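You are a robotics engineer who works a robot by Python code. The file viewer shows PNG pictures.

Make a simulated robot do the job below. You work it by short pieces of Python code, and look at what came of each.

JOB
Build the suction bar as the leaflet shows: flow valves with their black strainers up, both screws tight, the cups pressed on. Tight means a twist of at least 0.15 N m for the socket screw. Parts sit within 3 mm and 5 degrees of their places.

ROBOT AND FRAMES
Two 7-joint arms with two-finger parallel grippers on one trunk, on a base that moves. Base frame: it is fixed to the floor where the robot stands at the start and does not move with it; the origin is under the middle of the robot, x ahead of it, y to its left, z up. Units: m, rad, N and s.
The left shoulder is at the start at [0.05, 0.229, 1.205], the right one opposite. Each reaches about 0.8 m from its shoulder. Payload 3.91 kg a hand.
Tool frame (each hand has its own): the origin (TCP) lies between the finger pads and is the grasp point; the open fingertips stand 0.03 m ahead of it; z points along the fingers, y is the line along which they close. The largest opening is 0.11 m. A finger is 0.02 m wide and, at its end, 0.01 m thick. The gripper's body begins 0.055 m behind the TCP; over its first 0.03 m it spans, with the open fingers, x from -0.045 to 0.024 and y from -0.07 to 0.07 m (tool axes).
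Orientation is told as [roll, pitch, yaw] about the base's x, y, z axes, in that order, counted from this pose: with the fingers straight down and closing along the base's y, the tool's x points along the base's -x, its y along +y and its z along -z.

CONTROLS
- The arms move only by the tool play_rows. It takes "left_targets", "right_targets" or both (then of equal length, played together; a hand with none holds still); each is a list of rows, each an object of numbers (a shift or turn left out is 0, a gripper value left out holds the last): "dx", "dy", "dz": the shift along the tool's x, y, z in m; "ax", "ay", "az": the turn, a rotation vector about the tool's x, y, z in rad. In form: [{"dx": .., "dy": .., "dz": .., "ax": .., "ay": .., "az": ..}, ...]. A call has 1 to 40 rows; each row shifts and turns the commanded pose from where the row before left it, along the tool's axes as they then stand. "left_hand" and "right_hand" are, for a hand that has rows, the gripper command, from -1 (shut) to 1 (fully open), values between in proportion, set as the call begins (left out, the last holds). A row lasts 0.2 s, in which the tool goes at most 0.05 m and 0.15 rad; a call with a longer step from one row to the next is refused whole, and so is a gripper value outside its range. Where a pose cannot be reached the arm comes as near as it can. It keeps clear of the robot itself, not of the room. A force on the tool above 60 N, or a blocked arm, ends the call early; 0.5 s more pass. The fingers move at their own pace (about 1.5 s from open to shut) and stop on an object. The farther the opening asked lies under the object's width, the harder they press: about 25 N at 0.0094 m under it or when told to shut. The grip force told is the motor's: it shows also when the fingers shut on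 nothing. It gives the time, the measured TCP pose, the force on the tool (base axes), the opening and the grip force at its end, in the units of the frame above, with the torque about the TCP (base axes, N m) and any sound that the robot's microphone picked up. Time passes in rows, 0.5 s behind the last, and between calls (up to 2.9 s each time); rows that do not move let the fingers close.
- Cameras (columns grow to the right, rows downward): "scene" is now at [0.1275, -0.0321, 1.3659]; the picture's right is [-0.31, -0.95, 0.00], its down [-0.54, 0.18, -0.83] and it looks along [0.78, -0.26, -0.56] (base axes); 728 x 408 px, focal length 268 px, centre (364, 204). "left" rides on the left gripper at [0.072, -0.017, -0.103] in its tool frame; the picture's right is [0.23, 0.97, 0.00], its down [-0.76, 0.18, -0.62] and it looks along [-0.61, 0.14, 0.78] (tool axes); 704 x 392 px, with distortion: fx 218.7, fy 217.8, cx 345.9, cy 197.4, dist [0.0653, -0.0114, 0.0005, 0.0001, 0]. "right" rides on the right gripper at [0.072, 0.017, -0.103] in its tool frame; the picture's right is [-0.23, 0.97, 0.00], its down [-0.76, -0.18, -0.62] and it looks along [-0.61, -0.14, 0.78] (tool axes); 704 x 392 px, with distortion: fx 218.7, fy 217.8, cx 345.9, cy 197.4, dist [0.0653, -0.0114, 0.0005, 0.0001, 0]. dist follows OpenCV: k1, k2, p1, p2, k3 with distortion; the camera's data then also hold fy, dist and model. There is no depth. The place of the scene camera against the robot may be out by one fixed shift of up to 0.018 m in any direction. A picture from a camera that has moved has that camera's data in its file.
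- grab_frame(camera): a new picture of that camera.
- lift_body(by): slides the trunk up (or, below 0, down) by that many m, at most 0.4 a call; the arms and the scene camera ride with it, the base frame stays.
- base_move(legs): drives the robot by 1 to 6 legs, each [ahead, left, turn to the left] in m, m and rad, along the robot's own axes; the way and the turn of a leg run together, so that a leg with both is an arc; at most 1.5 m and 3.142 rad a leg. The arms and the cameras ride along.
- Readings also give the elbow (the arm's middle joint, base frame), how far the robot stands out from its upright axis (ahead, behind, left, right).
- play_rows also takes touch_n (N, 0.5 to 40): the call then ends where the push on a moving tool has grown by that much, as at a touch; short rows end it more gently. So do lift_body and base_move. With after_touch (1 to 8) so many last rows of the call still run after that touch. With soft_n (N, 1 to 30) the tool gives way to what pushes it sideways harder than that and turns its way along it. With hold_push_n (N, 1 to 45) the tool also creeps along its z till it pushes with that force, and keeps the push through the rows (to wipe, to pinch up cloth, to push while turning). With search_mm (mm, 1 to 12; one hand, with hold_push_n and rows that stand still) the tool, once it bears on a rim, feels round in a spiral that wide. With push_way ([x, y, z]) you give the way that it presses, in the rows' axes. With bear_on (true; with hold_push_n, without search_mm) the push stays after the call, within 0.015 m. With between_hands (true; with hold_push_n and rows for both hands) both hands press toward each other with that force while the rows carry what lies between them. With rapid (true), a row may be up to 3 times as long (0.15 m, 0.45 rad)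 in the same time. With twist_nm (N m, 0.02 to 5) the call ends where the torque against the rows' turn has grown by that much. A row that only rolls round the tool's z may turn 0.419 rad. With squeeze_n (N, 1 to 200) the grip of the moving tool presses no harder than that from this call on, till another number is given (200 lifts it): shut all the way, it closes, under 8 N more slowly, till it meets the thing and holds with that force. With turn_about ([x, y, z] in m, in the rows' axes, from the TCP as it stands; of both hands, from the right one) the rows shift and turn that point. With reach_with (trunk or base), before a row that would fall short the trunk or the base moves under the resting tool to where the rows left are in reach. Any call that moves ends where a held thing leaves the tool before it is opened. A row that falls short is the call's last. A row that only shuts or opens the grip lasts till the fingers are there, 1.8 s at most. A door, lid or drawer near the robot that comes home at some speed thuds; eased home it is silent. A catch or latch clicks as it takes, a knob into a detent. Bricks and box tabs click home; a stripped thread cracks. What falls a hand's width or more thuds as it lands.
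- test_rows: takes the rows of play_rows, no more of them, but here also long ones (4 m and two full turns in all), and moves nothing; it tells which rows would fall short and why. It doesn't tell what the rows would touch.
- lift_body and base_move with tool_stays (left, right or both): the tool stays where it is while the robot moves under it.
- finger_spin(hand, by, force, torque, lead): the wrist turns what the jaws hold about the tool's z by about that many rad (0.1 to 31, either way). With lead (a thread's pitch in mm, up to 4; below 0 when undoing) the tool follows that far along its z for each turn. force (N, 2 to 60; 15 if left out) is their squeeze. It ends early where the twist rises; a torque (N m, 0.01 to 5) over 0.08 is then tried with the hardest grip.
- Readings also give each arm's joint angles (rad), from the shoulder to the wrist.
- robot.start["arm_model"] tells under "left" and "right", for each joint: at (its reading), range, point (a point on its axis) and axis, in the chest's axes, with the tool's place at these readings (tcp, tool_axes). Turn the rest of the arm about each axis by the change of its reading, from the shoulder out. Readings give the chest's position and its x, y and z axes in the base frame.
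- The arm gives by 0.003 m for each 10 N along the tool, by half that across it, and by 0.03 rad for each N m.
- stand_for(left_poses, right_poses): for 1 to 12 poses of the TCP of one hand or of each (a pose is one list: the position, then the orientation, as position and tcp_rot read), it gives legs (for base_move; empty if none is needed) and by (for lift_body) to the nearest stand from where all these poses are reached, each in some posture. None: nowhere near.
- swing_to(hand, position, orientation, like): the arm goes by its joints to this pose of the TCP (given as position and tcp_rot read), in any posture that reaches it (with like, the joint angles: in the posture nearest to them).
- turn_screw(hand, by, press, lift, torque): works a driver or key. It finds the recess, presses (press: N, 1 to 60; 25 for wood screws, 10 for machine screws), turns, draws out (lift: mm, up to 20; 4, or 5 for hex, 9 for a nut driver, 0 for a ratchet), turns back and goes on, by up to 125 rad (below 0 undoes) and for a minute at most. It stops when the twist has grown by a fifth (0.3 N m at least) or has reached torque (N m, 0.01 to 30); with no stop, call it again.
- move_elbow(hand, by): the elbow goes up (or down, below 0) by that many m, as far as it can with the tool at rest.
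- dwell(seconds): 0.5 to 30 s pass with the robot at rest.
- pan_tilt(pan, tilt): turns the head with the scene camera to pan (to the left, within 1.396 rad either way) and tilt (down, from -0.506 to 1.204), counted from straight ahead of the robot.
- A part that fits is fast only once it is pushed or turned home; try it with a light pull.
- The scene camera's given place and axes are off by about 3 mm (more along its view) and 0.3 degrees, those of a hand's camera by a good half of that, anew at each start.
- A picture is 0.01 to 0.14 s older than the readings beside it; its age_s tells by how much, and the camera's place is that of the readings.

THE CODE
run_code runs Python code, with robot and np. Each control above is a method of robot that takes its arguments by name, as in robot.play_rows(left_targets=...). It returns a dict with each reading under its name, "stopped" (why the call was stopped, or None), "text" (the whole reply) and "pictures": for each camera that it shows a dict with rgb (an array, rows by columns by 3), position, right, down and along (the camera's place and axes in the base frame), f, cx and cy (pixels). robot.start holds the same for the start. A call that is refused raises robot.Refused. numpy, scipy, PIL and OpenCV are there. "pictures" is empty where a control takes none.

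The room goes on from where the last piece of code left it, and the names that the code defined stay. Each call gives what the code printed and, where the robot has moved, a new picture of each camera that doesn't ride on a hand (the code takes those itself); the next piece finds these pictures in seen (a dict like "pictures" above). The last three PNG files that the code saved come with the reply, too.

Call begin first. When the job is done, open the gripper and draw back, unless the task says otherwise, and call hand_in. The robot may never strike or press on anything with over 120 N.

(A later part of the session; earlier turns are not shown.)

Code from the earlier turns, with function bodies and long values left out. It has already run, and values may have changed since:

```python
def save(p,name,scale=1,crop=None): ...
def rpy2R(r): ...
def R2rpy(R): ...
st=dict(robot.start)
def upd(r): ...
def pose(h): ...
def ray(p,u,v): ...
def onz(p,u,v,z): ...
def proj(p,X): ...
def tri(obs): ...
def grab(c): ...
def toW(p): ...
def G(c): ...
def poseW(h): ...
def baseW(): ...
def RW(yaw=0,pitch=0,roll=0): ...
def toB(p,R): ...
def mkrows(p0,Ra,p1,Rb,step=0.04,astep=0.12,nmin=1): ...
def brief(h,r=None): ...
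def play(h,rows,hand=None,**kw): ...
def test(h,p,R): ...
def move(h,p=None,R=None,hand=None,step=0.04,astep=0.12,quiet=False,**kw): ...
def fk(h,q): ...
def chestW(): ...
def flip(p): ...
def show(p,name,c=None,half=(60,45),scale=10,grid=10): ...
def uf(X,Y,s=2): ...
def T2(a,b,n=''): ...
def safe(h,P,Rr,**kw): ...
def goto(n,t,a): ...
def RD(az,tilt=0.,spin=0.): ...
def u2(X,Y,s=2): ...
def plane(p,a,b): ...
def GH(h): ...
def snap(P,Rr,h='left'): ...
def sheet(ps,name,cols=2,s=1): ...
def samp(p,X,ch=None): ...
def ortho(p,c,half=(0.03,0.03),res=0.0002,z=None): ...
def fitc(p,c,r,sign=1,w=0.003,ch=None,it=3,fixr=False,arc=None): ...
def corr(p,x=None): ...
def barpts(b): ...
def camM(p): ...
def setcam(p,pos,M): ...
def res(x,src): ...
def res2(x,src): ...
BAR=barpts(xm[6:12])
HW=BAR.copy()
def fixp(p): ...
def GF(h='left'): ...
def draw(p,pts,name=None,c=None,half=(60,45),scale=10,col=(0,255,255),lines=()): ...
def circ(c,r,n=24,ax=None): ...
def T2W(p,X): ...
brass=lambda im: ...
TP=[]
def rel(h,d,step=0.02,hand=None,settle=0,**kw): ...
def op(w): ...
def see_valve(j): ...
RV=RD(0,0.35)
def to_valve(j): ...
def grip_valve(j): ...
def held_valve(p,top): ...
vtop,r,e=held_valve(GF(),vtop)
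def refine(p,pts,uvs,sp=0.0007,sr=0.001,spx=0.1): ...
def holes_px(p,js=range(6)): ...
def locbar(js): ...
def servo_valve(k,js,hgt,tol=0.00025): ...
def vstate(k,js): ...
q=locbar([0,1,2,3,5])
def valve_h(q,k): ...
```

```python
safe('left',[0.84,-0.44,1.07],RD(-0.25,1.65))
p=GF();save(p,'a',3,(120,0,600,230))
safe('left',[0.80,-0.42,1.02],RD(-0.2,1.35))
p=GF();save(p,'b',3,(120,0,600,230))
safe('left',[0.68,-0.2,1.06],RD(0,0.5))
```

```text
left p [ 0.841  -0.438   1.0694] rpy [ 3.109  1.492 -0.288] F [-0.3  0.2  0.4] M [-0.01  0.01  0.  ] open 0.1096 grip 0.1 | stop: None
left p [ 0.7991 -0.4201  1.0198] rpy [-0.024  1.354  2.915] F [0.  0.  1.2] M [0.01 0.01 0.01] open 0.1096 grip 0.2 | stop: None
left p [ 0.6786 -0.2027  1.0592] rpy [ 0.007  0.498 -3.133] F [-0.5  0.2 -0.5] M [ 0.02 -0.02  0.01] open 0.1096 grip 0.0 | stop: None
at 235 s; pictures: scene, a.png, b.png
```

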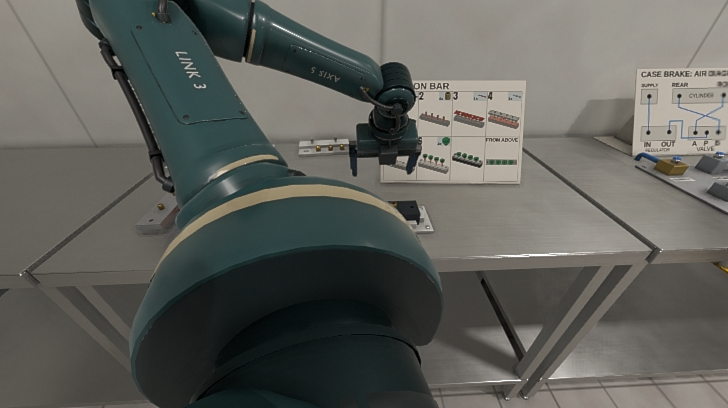

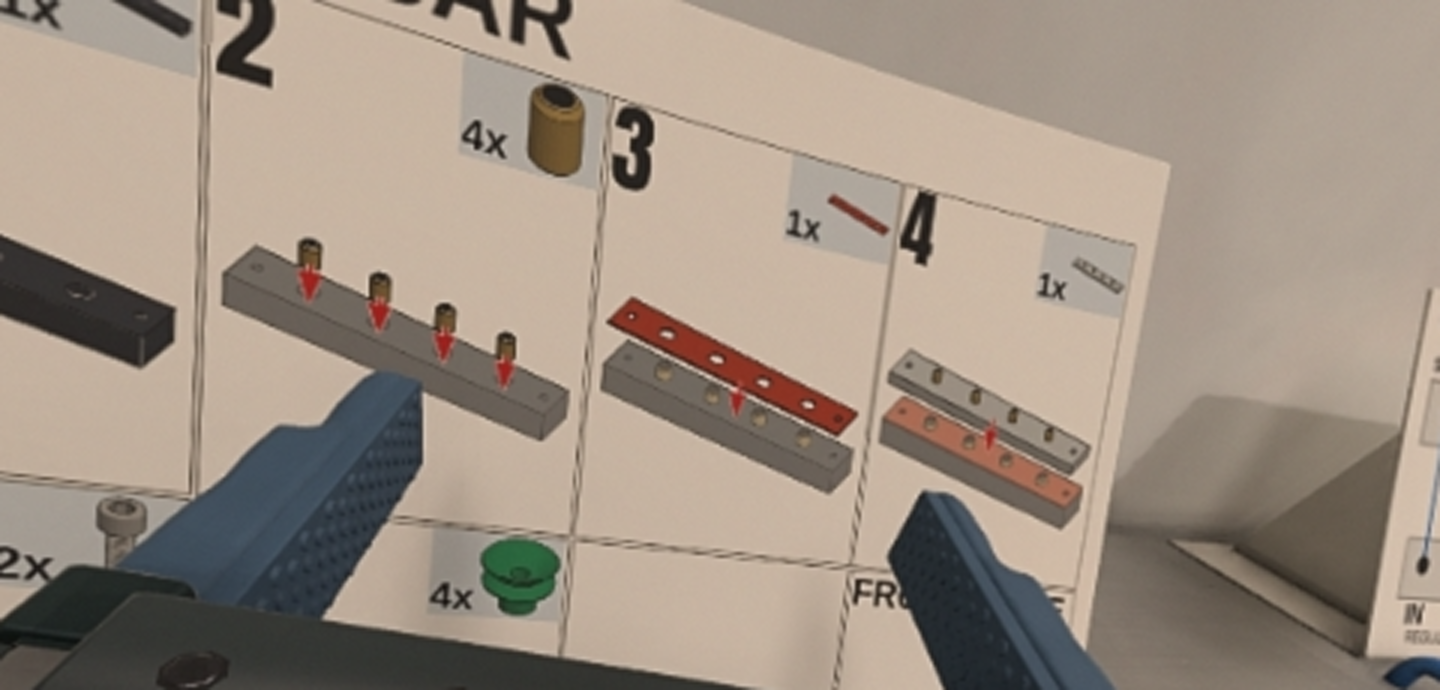

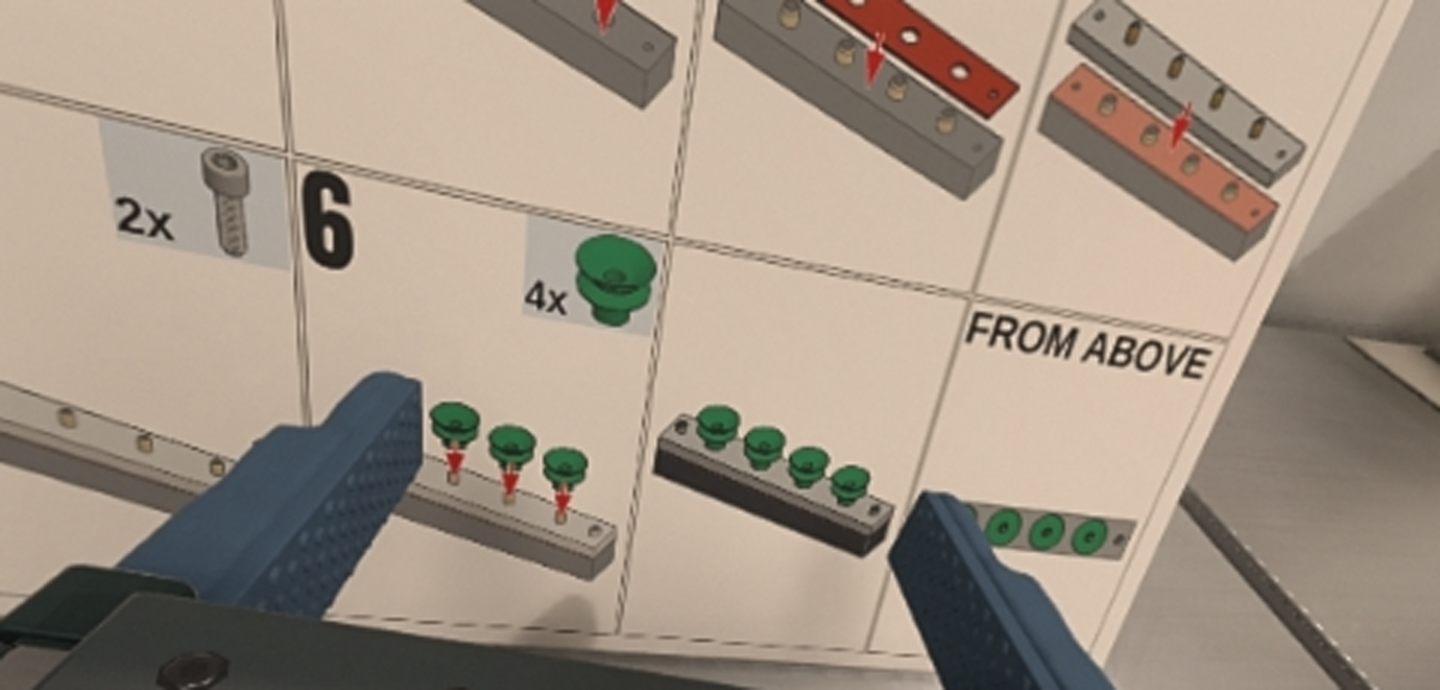

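```python
def fetch_valve(j):
    global vtop
    safe('left',[0.72,-0.1,1.04],RV,hand=op(0.033),quiet=True)
    goto(0.22,-0.04,-1.35);goto(0.245,-0.04,-1.35)
    safe('left',[1.02,TP[j][1],1.02],RV,quiet=True)
    p,c,d=to_valve(j)
    rel('left',[d[0],d[1],0])
    r=rel('left',[0,0,-0.008],step=0.001,touch_n=3);brief('left')
    p=GF();print('tip z',T2W(p,[-0.01,0,0.03])[0][2])
    rel('left',[0,0,0.0015])
    play('left',[{}]*8,hand=-1,squeeze_n=20);brief('left')
    p,c,r,e=see_valve(j);t,Rt=p['T'];vtop=Rt.T@(c-t);print('top in tool',vtop*1000,round(r,5))
    for k in range(3):
        rel('left',[0,0,0.003],settle=2);assert st['left_opening']>0.015
    rel('left',[0,0,0.036],step=0.002);brief('left');assert st['left_opening']>0.015
    vtop,r,e=held_valve(GF(),vtop);print(vtop*1000,r)
def carry_valve(k,js):
    safe('left',[0.9,-0.05,1.03],RV,step=0.012,quiet=True)
    goto(0.06,-0.08,-1.35);assert st['left_opening']>0.015
    safe('left',BAR[k]+[0,0,0.055]-RV@vtop,RV,step=0.012)
    q=servo_valve(k,js,0.030,tol=0.0004)
    r=rel('left',[0,0,-0.0105],step=0.001,touch_n=4);brief('left')
    q=vstate(k,js);return q
fetch_valve(3)
q=carry_valve(3,[0,1,2,5]);show(q,'a',(345,165))
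```

```text
base [ 0.2202 -0.0355 -1.352 ] None 238.7
base [ 0.2515 -0.0459 -1.357 ] None 239.8
seen [ 1.117  -0.1014  0.9295] 0.00577 4e-05
left p [ 1.1082 -0.1011  0.9452] rpy [-0.001  0.359 -3.137] F [-1.3  0.3 -0.6] M [-0.04  0.01 -0.03] open 0.0335 grip 0.0 | stop: None
off [0.7051 0.563  1.0375] 0.00571
left p [ 1.1089 -0.1015  0.9415] rpy [-0.003  0.358 -3.139] F [0.3 0.6 0.5] M [ 0.04 -0.02  0.03] open 0.0335 grip 0.0 | stop: stopped in row 8 (left hand): the force on the tool changed by as much as was asked; the commanded pose now lies on the row's line, as far along as the tool got
tip z 0.9093841913744134
left p [ 1.1093 -0.1009  0.9427] rpy [ 0.001  0.359 -3.137] F [-0.5  0.   0. ] M [0.   0.   0.02] open 0.0165 grip 17.5 | stop: None
top in tool [ 3.2733  0.4891 15.8721] 0.00572
left p [ 1.1082 -0.1003  0.9871] rpy [-0.001  0.359 -3.137] F [-0.9  0.2  0. ] M [ 0.02 -0.02  0.02] open 0.0165 grip 16.9 | stop: None
[ 3.2685  0.4586 15.8703] 0.005739085874871501
base [ 0.0567 -0.0793 -1.35  ] None 262.9
left p [ 0.6723 -0.1644  1.0107] rpy [-0.002  0.354  3.14 ] F [ 0.1  0.7 -1. ] M [-0.02  0.02 -0.02] open 0.0165 grip 17.3 | stop: None
[0, 1, 2, 5] shift [-0.  -0.1  0.1 -0.5  0.  -0.4] err 0.05 d [  1.32  -0.57 -25.01]
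[0, 1, 2, 5] shift [ 0.3  0.2  0.1 -0.  -0.  -0.4] err 0.03 d [-0.67  0.41  0.33]
[0, 1, 2, 5] shift [-0.3 -0.6 -0.1  0.5  0.   0.3] err 0.05 d [0.38 0.32 0.36]
[0, 1, 2, 5] shift [ 0.7  0.5 -0.3 -0.5 -0.  -1.4] err 0.04 d [ 0.32 -0.79 -0.5 ]
[0, 1, 2, 5] shift [ 1.   0.8 -0.1  0.6 -0.1  0.7] err 0.03 d [-0.66  0.38 -0.46]
left p [ 0.674  -0.1646  0.975 ] rpy [-0.001  0.355  3.139] F [-0.9  0.8 -0.3] M [-0.   -0.02 -0.03] open 0.0165 grip 17.0 | stop: None
top in tool [ 3.22  0.47 15.85] vs hole [ 0.13 -0.2  18.95] tip 1.09
a origin 285 120 scale 10
at 272 s; pictures: scene, a.png
```

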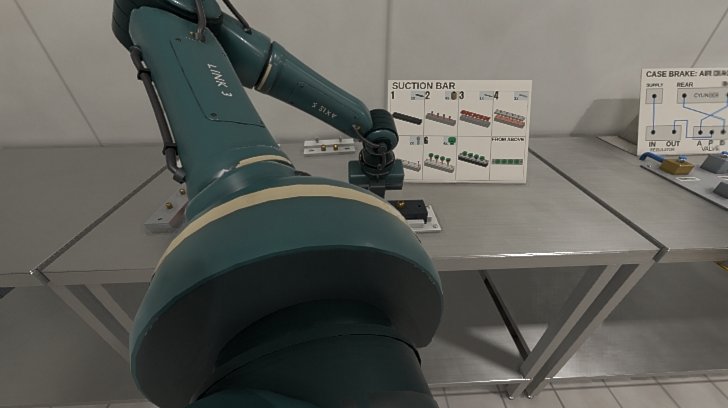

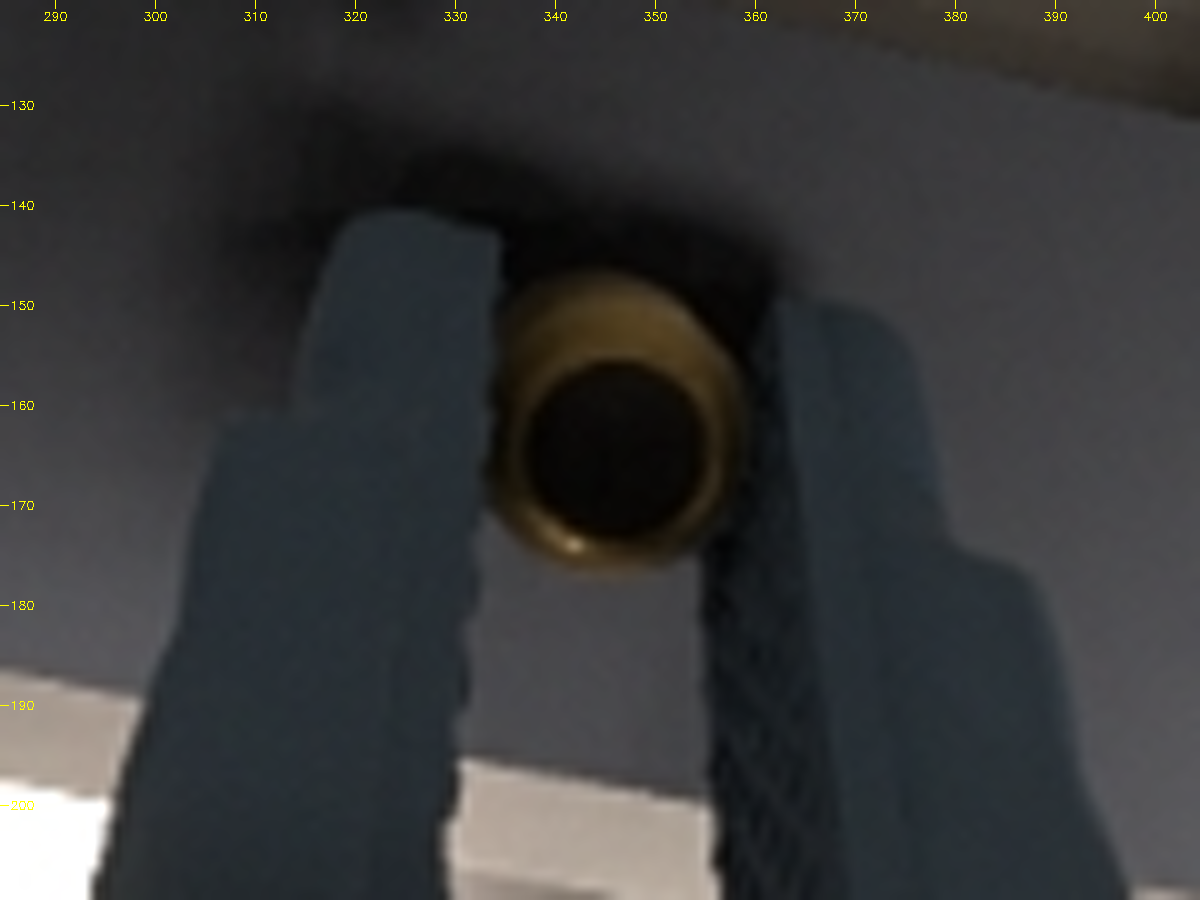

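```python
def release_valve():
    play('left',[{}]*4,hand=op(0.033));rel('left',[0,0,0.04],step=0.008)
def locbar(js):
    p=GF();ob=holes_px(p,js);assert len(ob)>=1,ob
    q=refine(p,[HW[j] for j in ob],list(ob.values()));q['n']=list(ob);return q
release_valve()
fetch_valve(2)
q=carry_valve(2,[0,1,5]);show(q,'a',(345,165))
```

```text
base [ 0.2233 -0.0407 -1.35  ] None 277.3
base [ 0.2421 -0.0384 -1.354 ] None 278.5
seen [ 1.1117 -0.0587  0.9295] 0.00581 4e-05
left p [ 1.1025 -0.0591  0.9451] rpy [-0.007  0.351 -3.14 ] F [-0.3  0.4 -0.5] M [ 0.   -0.01 -0.02] open 0.0328 grip 0.1 | stop: None
off [ 0.6242  0.0925 -0.0114] 0.00574
left p [ 1.1054 -0.0595  0.9426] rpy [-0.007  0.351  3.141] F [-0.1  1.1  0.2] M [ 0.    0.   -0.01] open 0.0328 grip 0.1 | stop: stopped in row 8 (left hand): the force on the tool changed by as much as was asked; the commanded pose now lies on the row's line, as far along as the tool got
tip z 0.9102049769625498
left p [ 1.1038 -0.0586  0.9425] rpy [-0.007  0.351 -3.14 ] F [ 0.1  0.6 -0.2] M [-0.02  0.    0.01] open 0.0165 grip 18.3 | stop: None
top in tool [ 3.3739  0.4092 15.204 ] 0.00571
left p [ 1.1027 -0.0584  0.9879] rpy [-0.009  0.351  3.141] F [0.  0.2 0.3] M [-0.    0.01  0.  ] open 0.0165 grip 18.2 | stop: None
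[ 3.3888  0.3877 15.2096] 0.005699755226224859
base [ 0.0616 -0.0808 -1.346 ] None 301.6
left p [ 0.6757 -0.0993  1.0107] rpy [ 0.001  0.352 -3.141] F [-0.1 -0.  -0.5] M [-0.01 -0.05  0.02] open 0.0165 grip 18.1 | stop: None
[0, 1, 5] shift [ 0.1 -0.2  0.  -0.  -0.  -0.2] err 0.04 d [ -0.62   0.06 -25.18]
[0, 1, 5] shift [ 0.4  0.2 -0.3  0.  -0.  -0.3] err 0.02 d [-0.11 -0.36  0.18]
left p [ 0.6742 -0.0992  0.9746] rpy [ 0.001  0.352 -3.141] F [ 0.5  0.1 -0.5] M [0.02 0.03 0.01] open 0.0165 grip 18.0 | stop: None
top in tool [ 3.3   0.42 15.18] vs hole [ 0.21  0.34 19.97] tip 1.47
a origin 285 120 scale 10
at 307 s; pictures: scene, a.png
```

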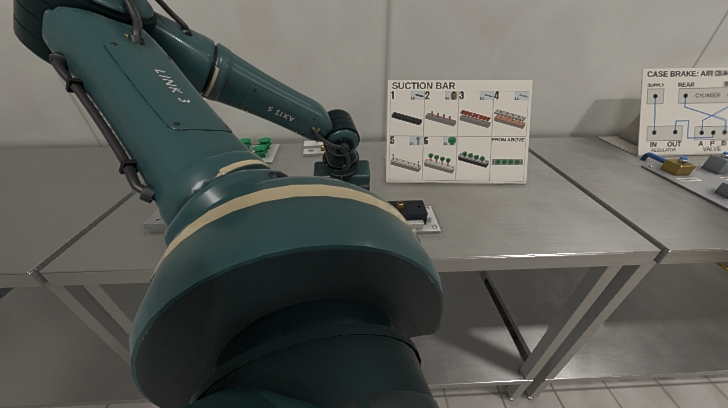

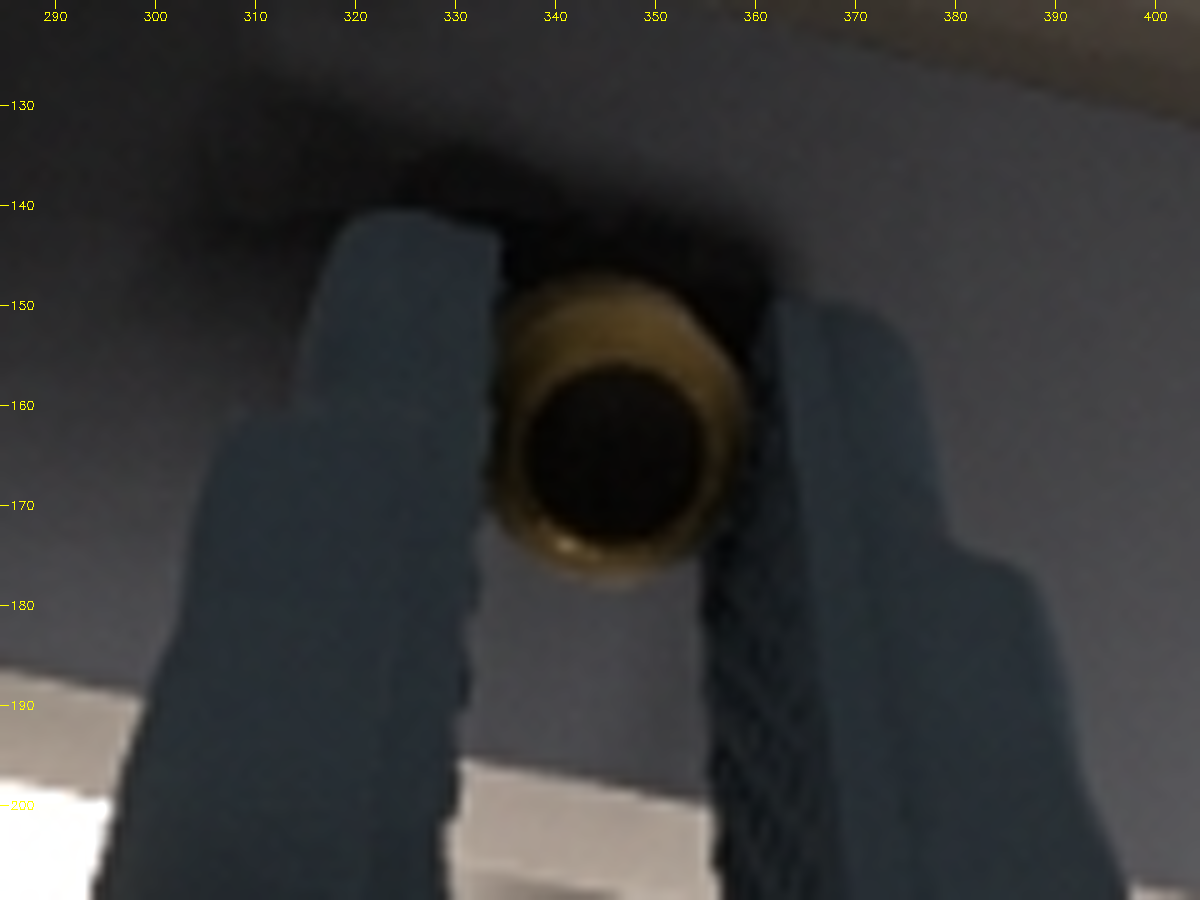

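```python
release_valve()
fetch_valve(1)
safe('left',[0.9,-0.05,1.03],RV,step=0.012,quiet=True)
goto(0.06,0.03,-1.35);assert st['left_opening']>0.015
k=1;js=[0,5]
safe('left',BAR[k]+[0,0,0.055]-RV@vtop,RV,step=0.012)
q=servo_valve(k,js,0.030,tol=0.0004)
r=rel('left',[0,0,-0.0105],step=0.001,touch_n=4);brief('left')
q=vstate(k,js);show(q,'a',(345,165))
```

```text
base [ 0.2178 -0.0431 -1.355 ] None 312.6
base [ 0.242  -0.0405 -1.351 ] None 313.9
seen [ 1.1094 -0.0137  0.9295] 0.00579 6e-05
left p [ 1.1001 -0.014   0.9449] rpy [-0.002  0.359  3.137] F [0.7 0.5 0.4] M [0.04 0.03 0.01] open 0.0327 grip 0.0 | stop: None
off [0.733  0.5663 0.2866] 0.00575
left p [ 1.1014 -0.0118  0.9415] rpy [-0.002  0.359  3.137] F [-0.8 -0.5  0.9] M [ 0.    0.02 -0.01] open 0.0327 grip 0.1 | stop: stopped in row 8 (left hand): the force on the tool changed by as much as was asked; the commanded pose now lies on the row's line, as far along as the tool got
tip z 0.9101997081029213
left p [ 1.1016 -0.0124  0.9425] rpy [-0.002  0.359  3.137] F [ 0.2 -0.2  0.3] M [ 0.02 -0.02  0.  ] open 0.0167 grip 17.6 | stop: None
top in tool [ 3.2128  0.4005 15.3478] 0.00575
left p [ 1.1024 -0.0126  0.9876] rpy [-0.002  0.359  3.137] F [-0.1 -0.4 -0.4] M [-0.04  0.01 -0.05] open 0.0167 grip 17.3 | stop: None
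[ 3.2565  0.4379 15.3641] 0.005722064366099471
base [ 0.0623  0.0302 -1.35  ] None 335.7
left p [ 0.675  -0.034   1.0107] rpy [ 0.004  0.345 -3.14 ] F [-0.1 -0.3 -0.5] M [ 0.03  0.01 -0.01] open 0.0167 grip 17.1 | stop: None
[0, 5] shift [ 0.2  0.1 -0.3  0.1 -0.   0.1] err 0.01 d [  0.87   1.14 -24.81]
[0, 5] shift [ 0.1 -0.2 -0.4  0.2 -0.   0.2] err 0.01 d [ 0.19 -0.42 -0.16]
[0, 5] shift [ 0.2  0.2  0.2 -0.1 -0.  -0.2] err 0.01 d [0.12 0.46 0.22]
[0, 5] shift [ 0.3 -0.5 -0.3  0.  -0.   0. ] err 0.01 d [-0.26 -0.5   0.37]
[0, 5] shift [ 0.3  0.4 -0.4  0.1 -0.  -1.1] err 0.03 d [-0.05  0.37 -0.63]
left p [ 0.6751 -0.0337  0.9773] rpy [ 0.004  0.345 -3.14 ] F [-0.6  0.1 -1.2] M [-0.01  0.02  0.03] open 0.0167 grip 16.6 | stop: None
top in tool [ 3.15  0.42 15.33] vs hole [ 0.47 -0.04 19.73] tip 1.47
a origin 285 120 scale 10
at 343 s; pictures: scene, a.png
```

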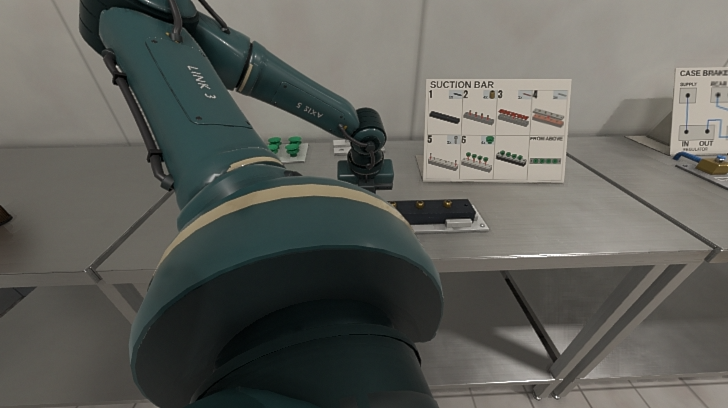

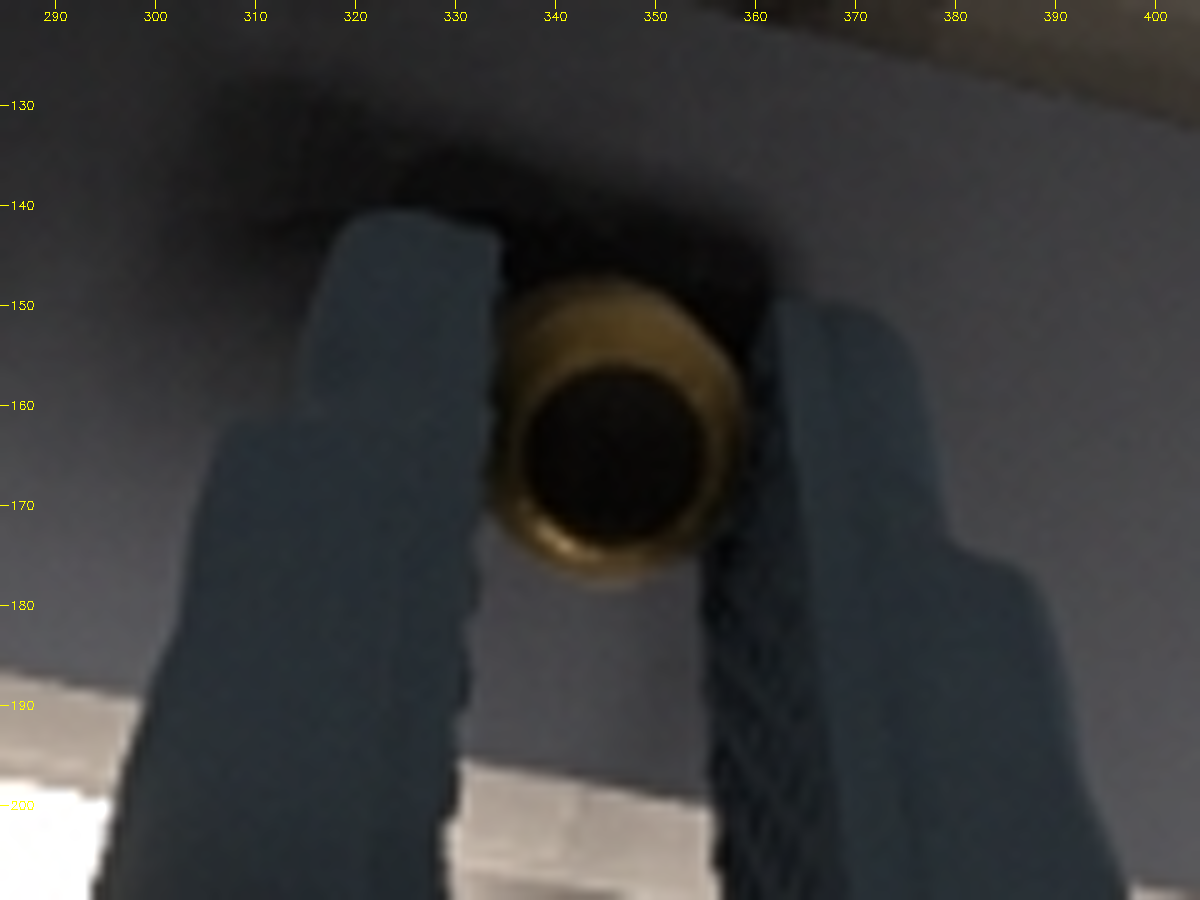

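```python
release_valve()
safe('left',[0.60,-0.133,1.02],RD(0,0.7),hand=1);play('left',[{}]*3)
q=locbar([0,5]);print(q['n'],[valve_h(q,k).round(1) for k in(1,2,3,4)]);save(q,'a',2)
Rp=RD(0,0.0)
play('left',[{}]*6,hand=-1)
for k in(1,2,3,4):
    safe('left',BAR[k]+[0,0,0.0135+0.03+0.025],Rp,quiet=True)
    rel('left',[0,0,-0.02]);r=rel('left',[0,0,-0.012],step=0.001,touch_n=8);p=GF();print(k,'tip above bar',(T2W(p,[0,0,0.03])[0]-BAR[k])*1000,st['left_ft_force'],r['stopped'] is not None)
    rel('left',[0,0,0.025])
safe('left',[0.60,-0.133,1.02],RD(0,0.7),hand=1);play('left',[{}]*4)
q=locbar([0,5]);print(q['n'],[valve_h(q,k).round(1) for k in(1,2,3,4)])
```

```text
left p [ 0.5999 -0.1333  1.0192] rpy [-0.002  0.706  3.141] F [-0.1 -0.1 -0.1] M [0.03 0.02 0.01] open 0.1098 grip 0.0 | stop: None
[0, 5] [array([ 0.1, -0.1, 12.9]), array([-0.1,  0.3, 13.1]), array([-0. , -0. ,  2.1]), array([ 0.1,  0.1, 13.1])]
1 tip above bar [ 0.0389 -0.5979 11.7423] [-0.3, 0.4, 0.6] True
2 tip above bar [-0.9334 -0.8119 12.0266] [0.1, 1.3, 2.3] True
3 tip above bar [-0.6994 -0.0359 12.4896] [0.8, 0.0, 3.6] True
4 tip above bar [ 0.433  -0.0462 10.6411] [0.6, -0.2, 0.9] True
left p [ 0.6008 -0.133   1.02  ] rpy [ 0.005  0.701 -3.141] F [ 0.6 -0.8  0.3] M [ 0.01 -0.01  0.  ] open 0.1101 grip 0.0 | stop: None
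[0, 5] [array([-0.1,  0.1, 12.6]), array([-0. ,  0.2, 13.2]), array([ 0.2,  0.3, 12.5]), array([ 0.1,  0.1, 12.9])]
at 377 s; pictures: scene, a.png
```

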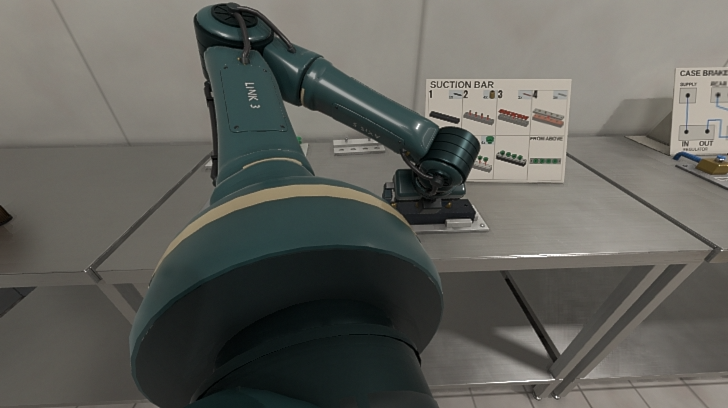

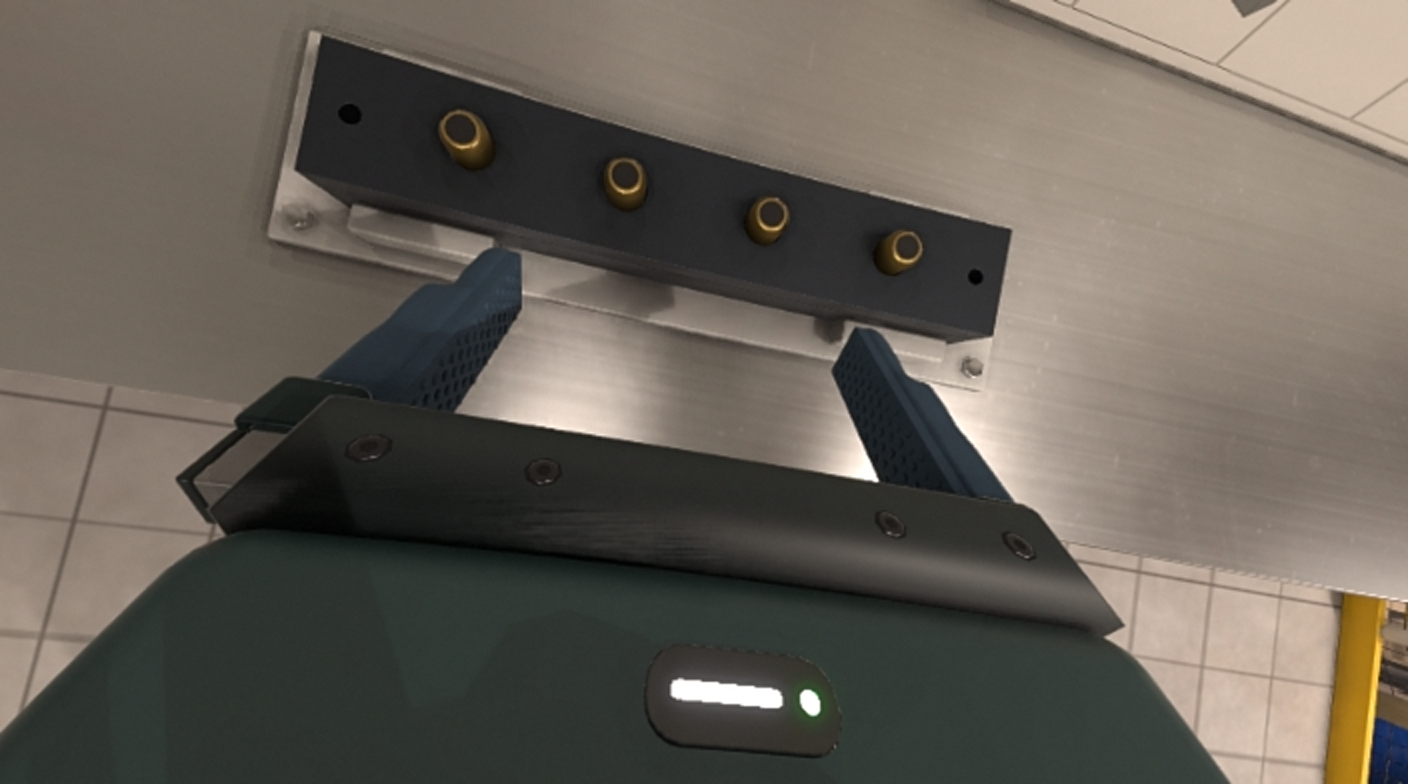

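```python
safe('left',[0.72,0.0,1.07],RD(0,0.2))
goto(0.13,0.2,-1.35)
GVW=[]
for P,Rr in(([0.80,0.26,1.08],RD(0,0.2)),([0.83,0.24,1.05],RD(-1.57,0.15)),([0.83,0.34,1.04],RD(-1.57,0.5)),([0.83,0.27,1.0],RD(-1.57,0.0))):
    safe('left',P,Rr,quiet=True);GVW.append(GF())
sheet(GVW,'a')
```

```text
left p [ 0.718  -0.0011  1.0705] rpy [ 0.002  0.192 -3.137] F [-0.2  0.  -0.1] M [-0.   -0.02  0.03] open 0.1101 grip 0.2 | stop: None
base [ 0.1331  0.1986 -1.348 ] None 380.4
at 388 s; pictures: scene, a.png
```

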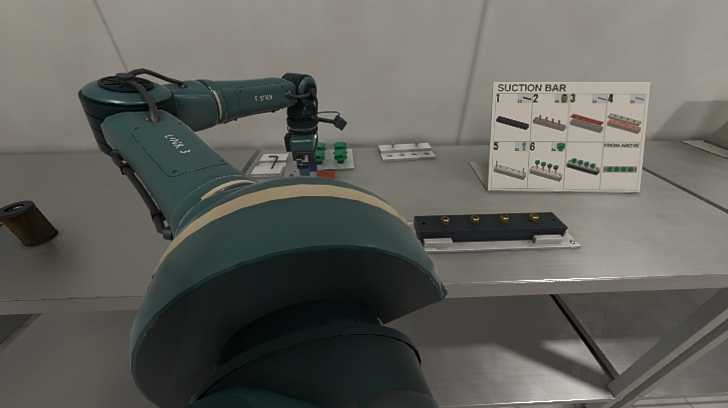

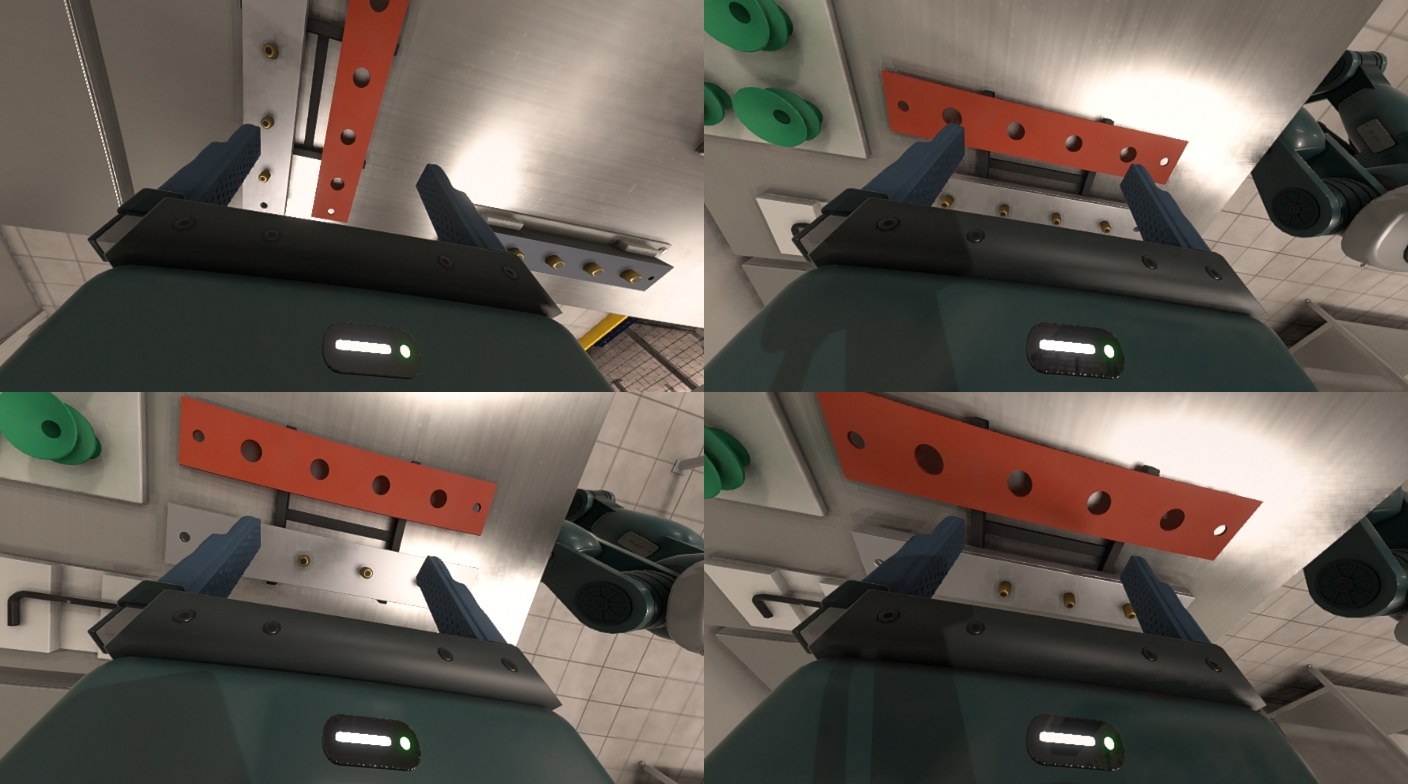

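```python
red=lambda im:im[...,0]-im[...,1]
man={0:{2:(361,77),3:(348,136),4:(337,183),5:(331,211)},
1:{0:(199,106),2:(312,131),3:(370,143),4:(424,154),5:(460,161)},
2:{0:(198,44),1:(251,58),2:(319,76),3:(381,93),4:(438,106),5:(476,115)},
3:{0:(151,47),1:(225,66),2:(316,91),3:(394,110),4:(468,127),5:(516,137)}}
GK=[]
for j in range(6):
    X,e=tri([(GVW[i],*man[i][j]) for i in man if j in man[i]]);ob=[]
    for i in man:
        if j in man[i]:
            c,r,e_,s=fitc(GVW[i],onz(GVW[i],*man[i][j],0.916),0.0045 if j in(0,5) else 0.009,ch=red,w=0.002);ob.append((GVW[i],*proj(GVW[i],c)[0]))
    X,e=tri(ob);GK.append(X);print(j,X,e,r)
GK=np.array(GK);print(np.linalg.norm(np.diff(GK[:,:2],axis=0),axis=1))
print('corner',tri([(GVW[1],178,70),(GVW[2],181,4)]),tri([(GVW[1],484,141),(GVW[2],497,90),(GVW[3],559,109)]),tri([(GVW[2],482,143),(GVW[3],513,167),(GVW[0],312,216)]))
print('cover nip',tri([(GVW[0],269,49),(GVW[1],299,212),(GVW[2],302,169),(GVW[3],300,199)]))
print('cover nip',tri([(GVW[0],266,121),(GVW[1],352,220),(GVW[2],366,181),(GVW[3],366,211)]))
im=np.hstack([ortho(GVW[i],[0.83,0.28,0.916],(0.19,0.11),0.0004) for i in(0,2)]);save(im,'a')
```

```text
0 [0.972  0.248  0.9174] [0.0002, 0.0002, 0.0003] 0.00476527131494821
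1 [0.926  0.2476 0.9174] [0.0003, 0.0003] 0.009580372156230565
2 [0.8603 0.2476 0.9171] [0.0009, 0.0002, 0.0004, 0.0006] 0.009551269239029074
3 [0.7943 0.2472 0.9176] [0.0009, 0.0002, 0.0004, 0.0005] 0.009614776814549784
4 [0.7286 0.2467 0.9182] [0.001, 0.0003, 0.0003, 0.0006] 0.00961045068292124
5 [0.6828 0.2467 0.9184] [0.0009, 0.0003, 0.0003, 0.0006] 0.004770514836397895
[0.046  0.0657 0.066  0.0658 0.0458]
corner (array([0.9872, 0.2207, 0.9173]), [0.0004, 0.0004]) (array([0.6704, 0.218 , 0.9212]), [0.0005, 0.0001, 0.0005]) (array([0.6659, 0.2727, 0.917 ]), [0.0011, 0.0018, 0.0025])
cover nip (array([0.8603, 0.3414, 0.9396]), [0.0013, 0.0007, 0.0006, 0.0013])
cover nip (array([0.7939, 0.3406, 0.9404]), [0.002, 0.0003, 0.0002, 0.0017])
at 388 s; pictures: a.png
```

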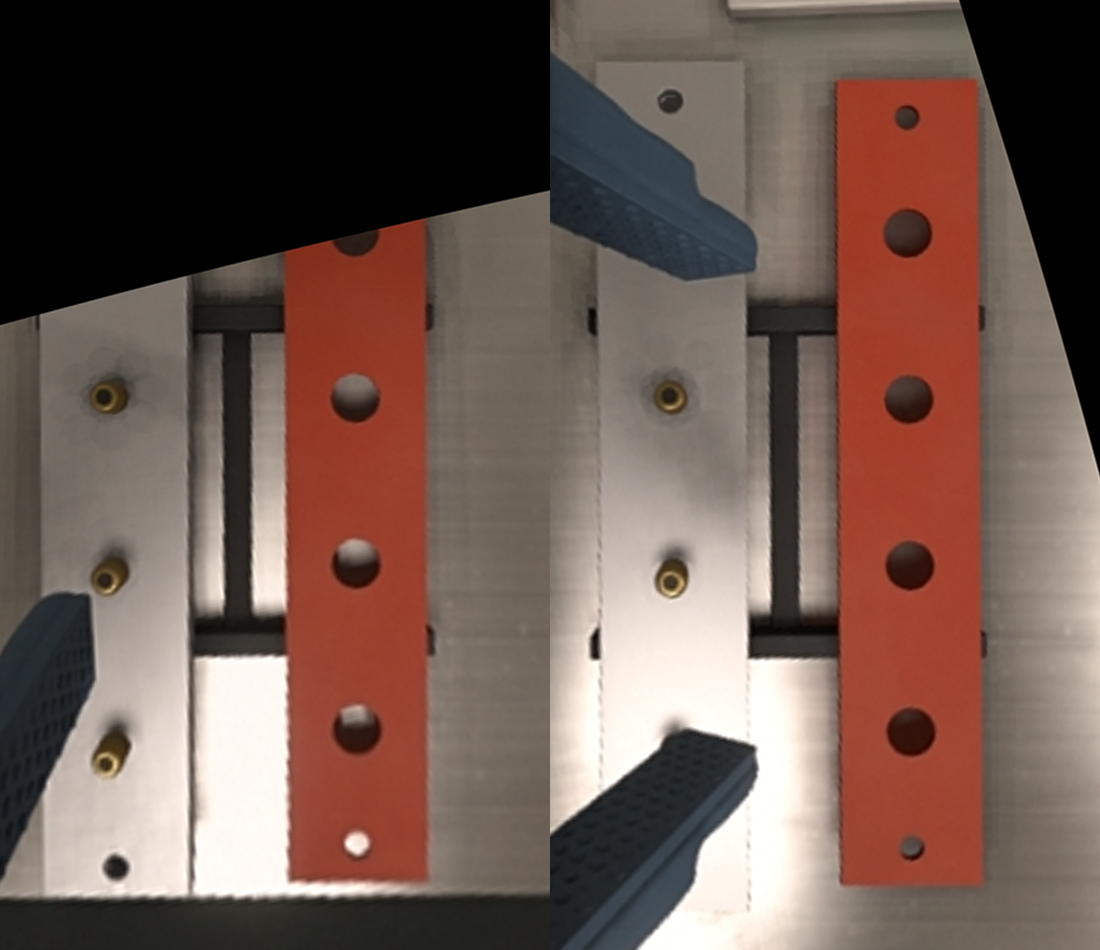

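```python
GC=GK[1:5].mean(0);GA=np.polyfit(GK[:,0],GK[:,1],1)[0];print(GC,GA)
print('spine',tri([(GVW[0],*proj(GVW[0],[0.83+0.19-337*0.0004,0.28+0.11-224*0.0004,0.916])[0]),(GVW[2],*proj(GVW[2],[0.83+0.19-337*0.0004,0.28+0.11-(770-550)*0.0004,0.916])[0])]))
RG=RD(GA,0)
safe('left',GC+[0,0,0.08],RG,hand=op(0.070))
safe('left',GC+[0,0,0.042],RG)
def see_gasket(p,js=(2,3)):
    out=[]
    for j in js:
        c,r,e_,s=fitc(p,GK[j],0.0096,ch=red,w=0.002);out.append(c)
    return np.array(out)
p=GF();cs=see_gasket(p);d=cs.mean(0)-T2W(p,[0,0,0.023])[0];print(cs,d)
rel('left',[d[0],d[1],0]);r=rel('left',[0,0,d[2]],step=0.002,touch_n=4);brief('left')
p=GF();cs=see_gasket(p);t,Rt=p['T'];print((cs-t)@Rt*1000);save(p,'a',2)
```

```text
[0.8273 0.2473 0.9175] 0.004728416828299156
spine (array([0.8864, 0.3012, 0.9075]), [0.0002, 0.0002])
left p [0.8279 0.2482 0.9974] rpy [ 0.001 -0.001 -3.141] F [0.  1.1 0.5] M [-0.01  0.01  0.01] open 0.0699 grip 0.0 | stop: None
left p [0.8268 0.2465 0.9603] rpy [-0.002  0.    -3.138] F [-0.1 -0.7  0. ] M [-0.    0.01  0.  ] open 0.0699 grip 0.0 | stop: None
[[0.8608 0.2472 0.9171]
 [0.7948 0.2469 0.9176]] [ 0.0012  0.0007 -0.0192]
left p [0.8274 0.2484 0.9414] rpy [-0.002  0.    -3.138] F [-0.7  0.7 -0.2] M [ 0.01 -0.02 -0.03] open 0.0699 grip 0.1 | stop: None
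[[ 32.907    0.6868  24.4808]
 [-33.2339   0.6629  24.0442]]
at 395 s; pictures: scene, a.png
```

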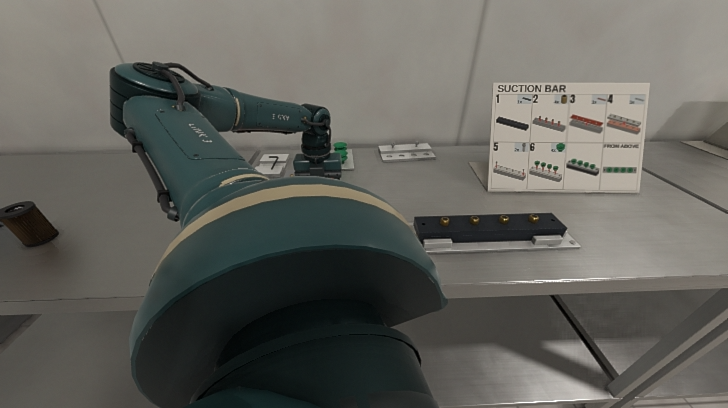

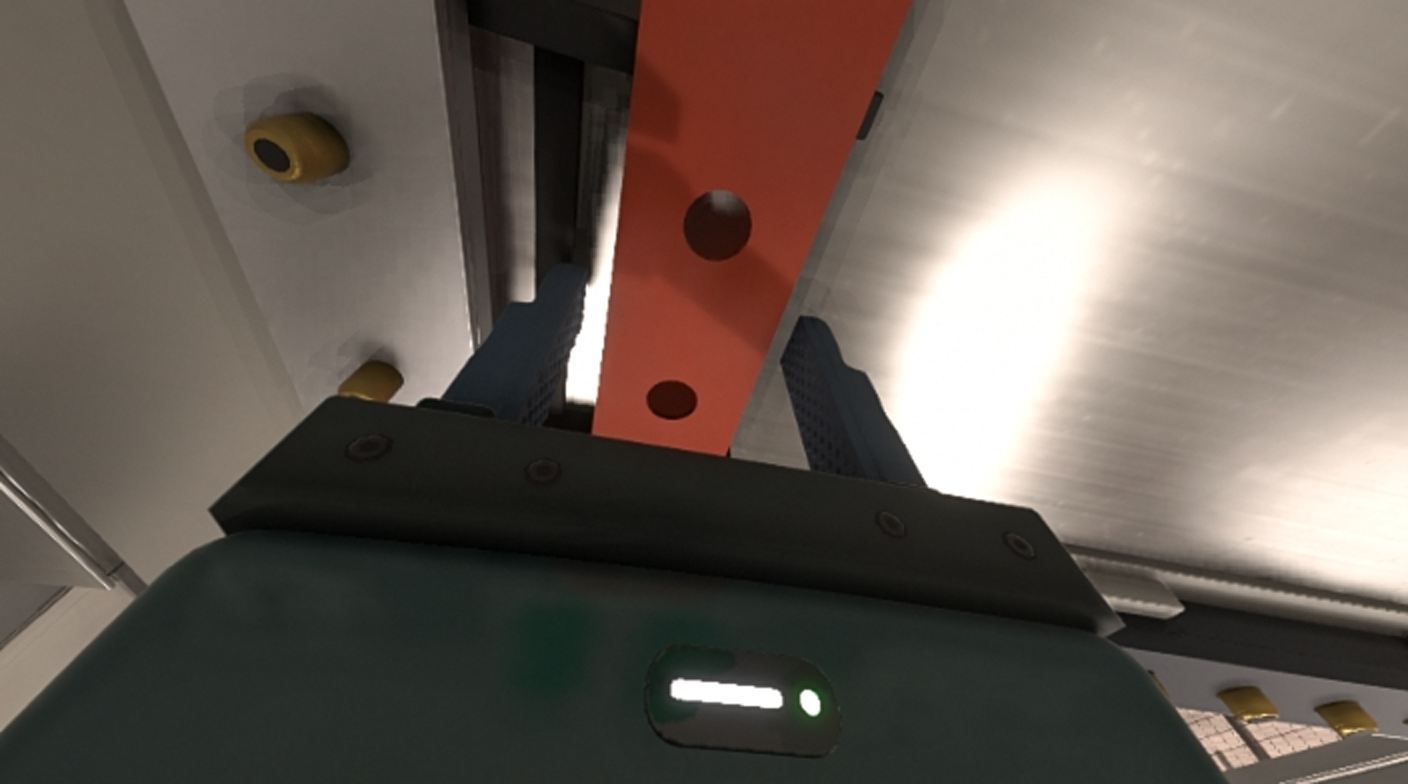

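```python
rel('left',[0,-0.0005,-0.0015],touch_n=4)
play('left',[{}]*10,hand=-1,squeeze_n=20);brief('left')
def held_holes(p,guess,r0=0.0096,ch=red,sign=1):
    t,Rt=p['T'];out=[]
    for g in guess:
        c,r,e_,s=fitc(p,t+Rt@g,r0,ch=ch,w=0.002,sign=sign);out.append(np.r_[Rt.T@(c-t),r])
    return np.array(out)
p=GF();cs=see_gasket(p);t,Rt=p['T'];gh=(cs-t)@Rt;print(gh*1000)
for k in range(3):
    rel('left',[0,0,0.003],settle=2);brief('left');print(held_holes(GF(),gh)*1000)
    assert st['left_opening']>0.05
rel('left',[0,0,0.02],step=0.002);brief('left');p=GF();print(held_holes(p,gh)*1000);save(p,'a',2)
```

```text
left p [0.827  0.2474 0.9385] rpy [ 0.     0.    -3.138] F [ 0.1 -0.2  0.4] M [-0.02 -0.01  0.  ] open 0.0551 grip 18.8 | stop: None
[[ 32.8712   0.3964  22.2537]
 [-33.2414   0.4351  21.8492]]
left p [0.8277 0.247  0.9412] rpy [-0.002  0.    -3.138] F [-1.  -0.1 -0.5] M [-0.02 -0.03 -0.03] open 0.0551 grip 18.5 | stop: None
[[ 32.858    0.3993  22.2537   9.6867]
 [-33.2762   0.3962  21.8492   9.6159]]
left p [0.8275 0.2472 0.9454] rpy [-0.002  0.    -3.138] F [-0.  -0.2 -1.5] M [0.02 0.02 0.01] open 0.0551 grip 18.6 | stop: None
[[ 32.8766   0.3867  22.2537   9.6573]
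 [-33.2936   0.3812  21.8494   9.6619]]
left p [0.8271 0.247  0.9475] rpy [-0.002  0.    -3.138] F [ 0.2 -0.   0.3] M [ 0.01  0.   -0.01] open 0.0551 grip 18.6 | stop: None
[[ 32.8622   0.3978  22.2537   9.689 ]
 [-33.2554   0.4346  21.8492   9.6248]]
left p [0.8274 0.2469 0.9689] rpy [ 0.     0.    -3.138] F [ 0.4 -0.2 -0.7] M [ 0.01 -0.03  0.  ] open 0.0551 grip 18.8 | stop: None
[[ 32.8096   0.4618  22.2536   9.7896]
 [-33.1558   0.4123  21.8492   9.3395]]
at 403 s; pictures: scene, a.png
```

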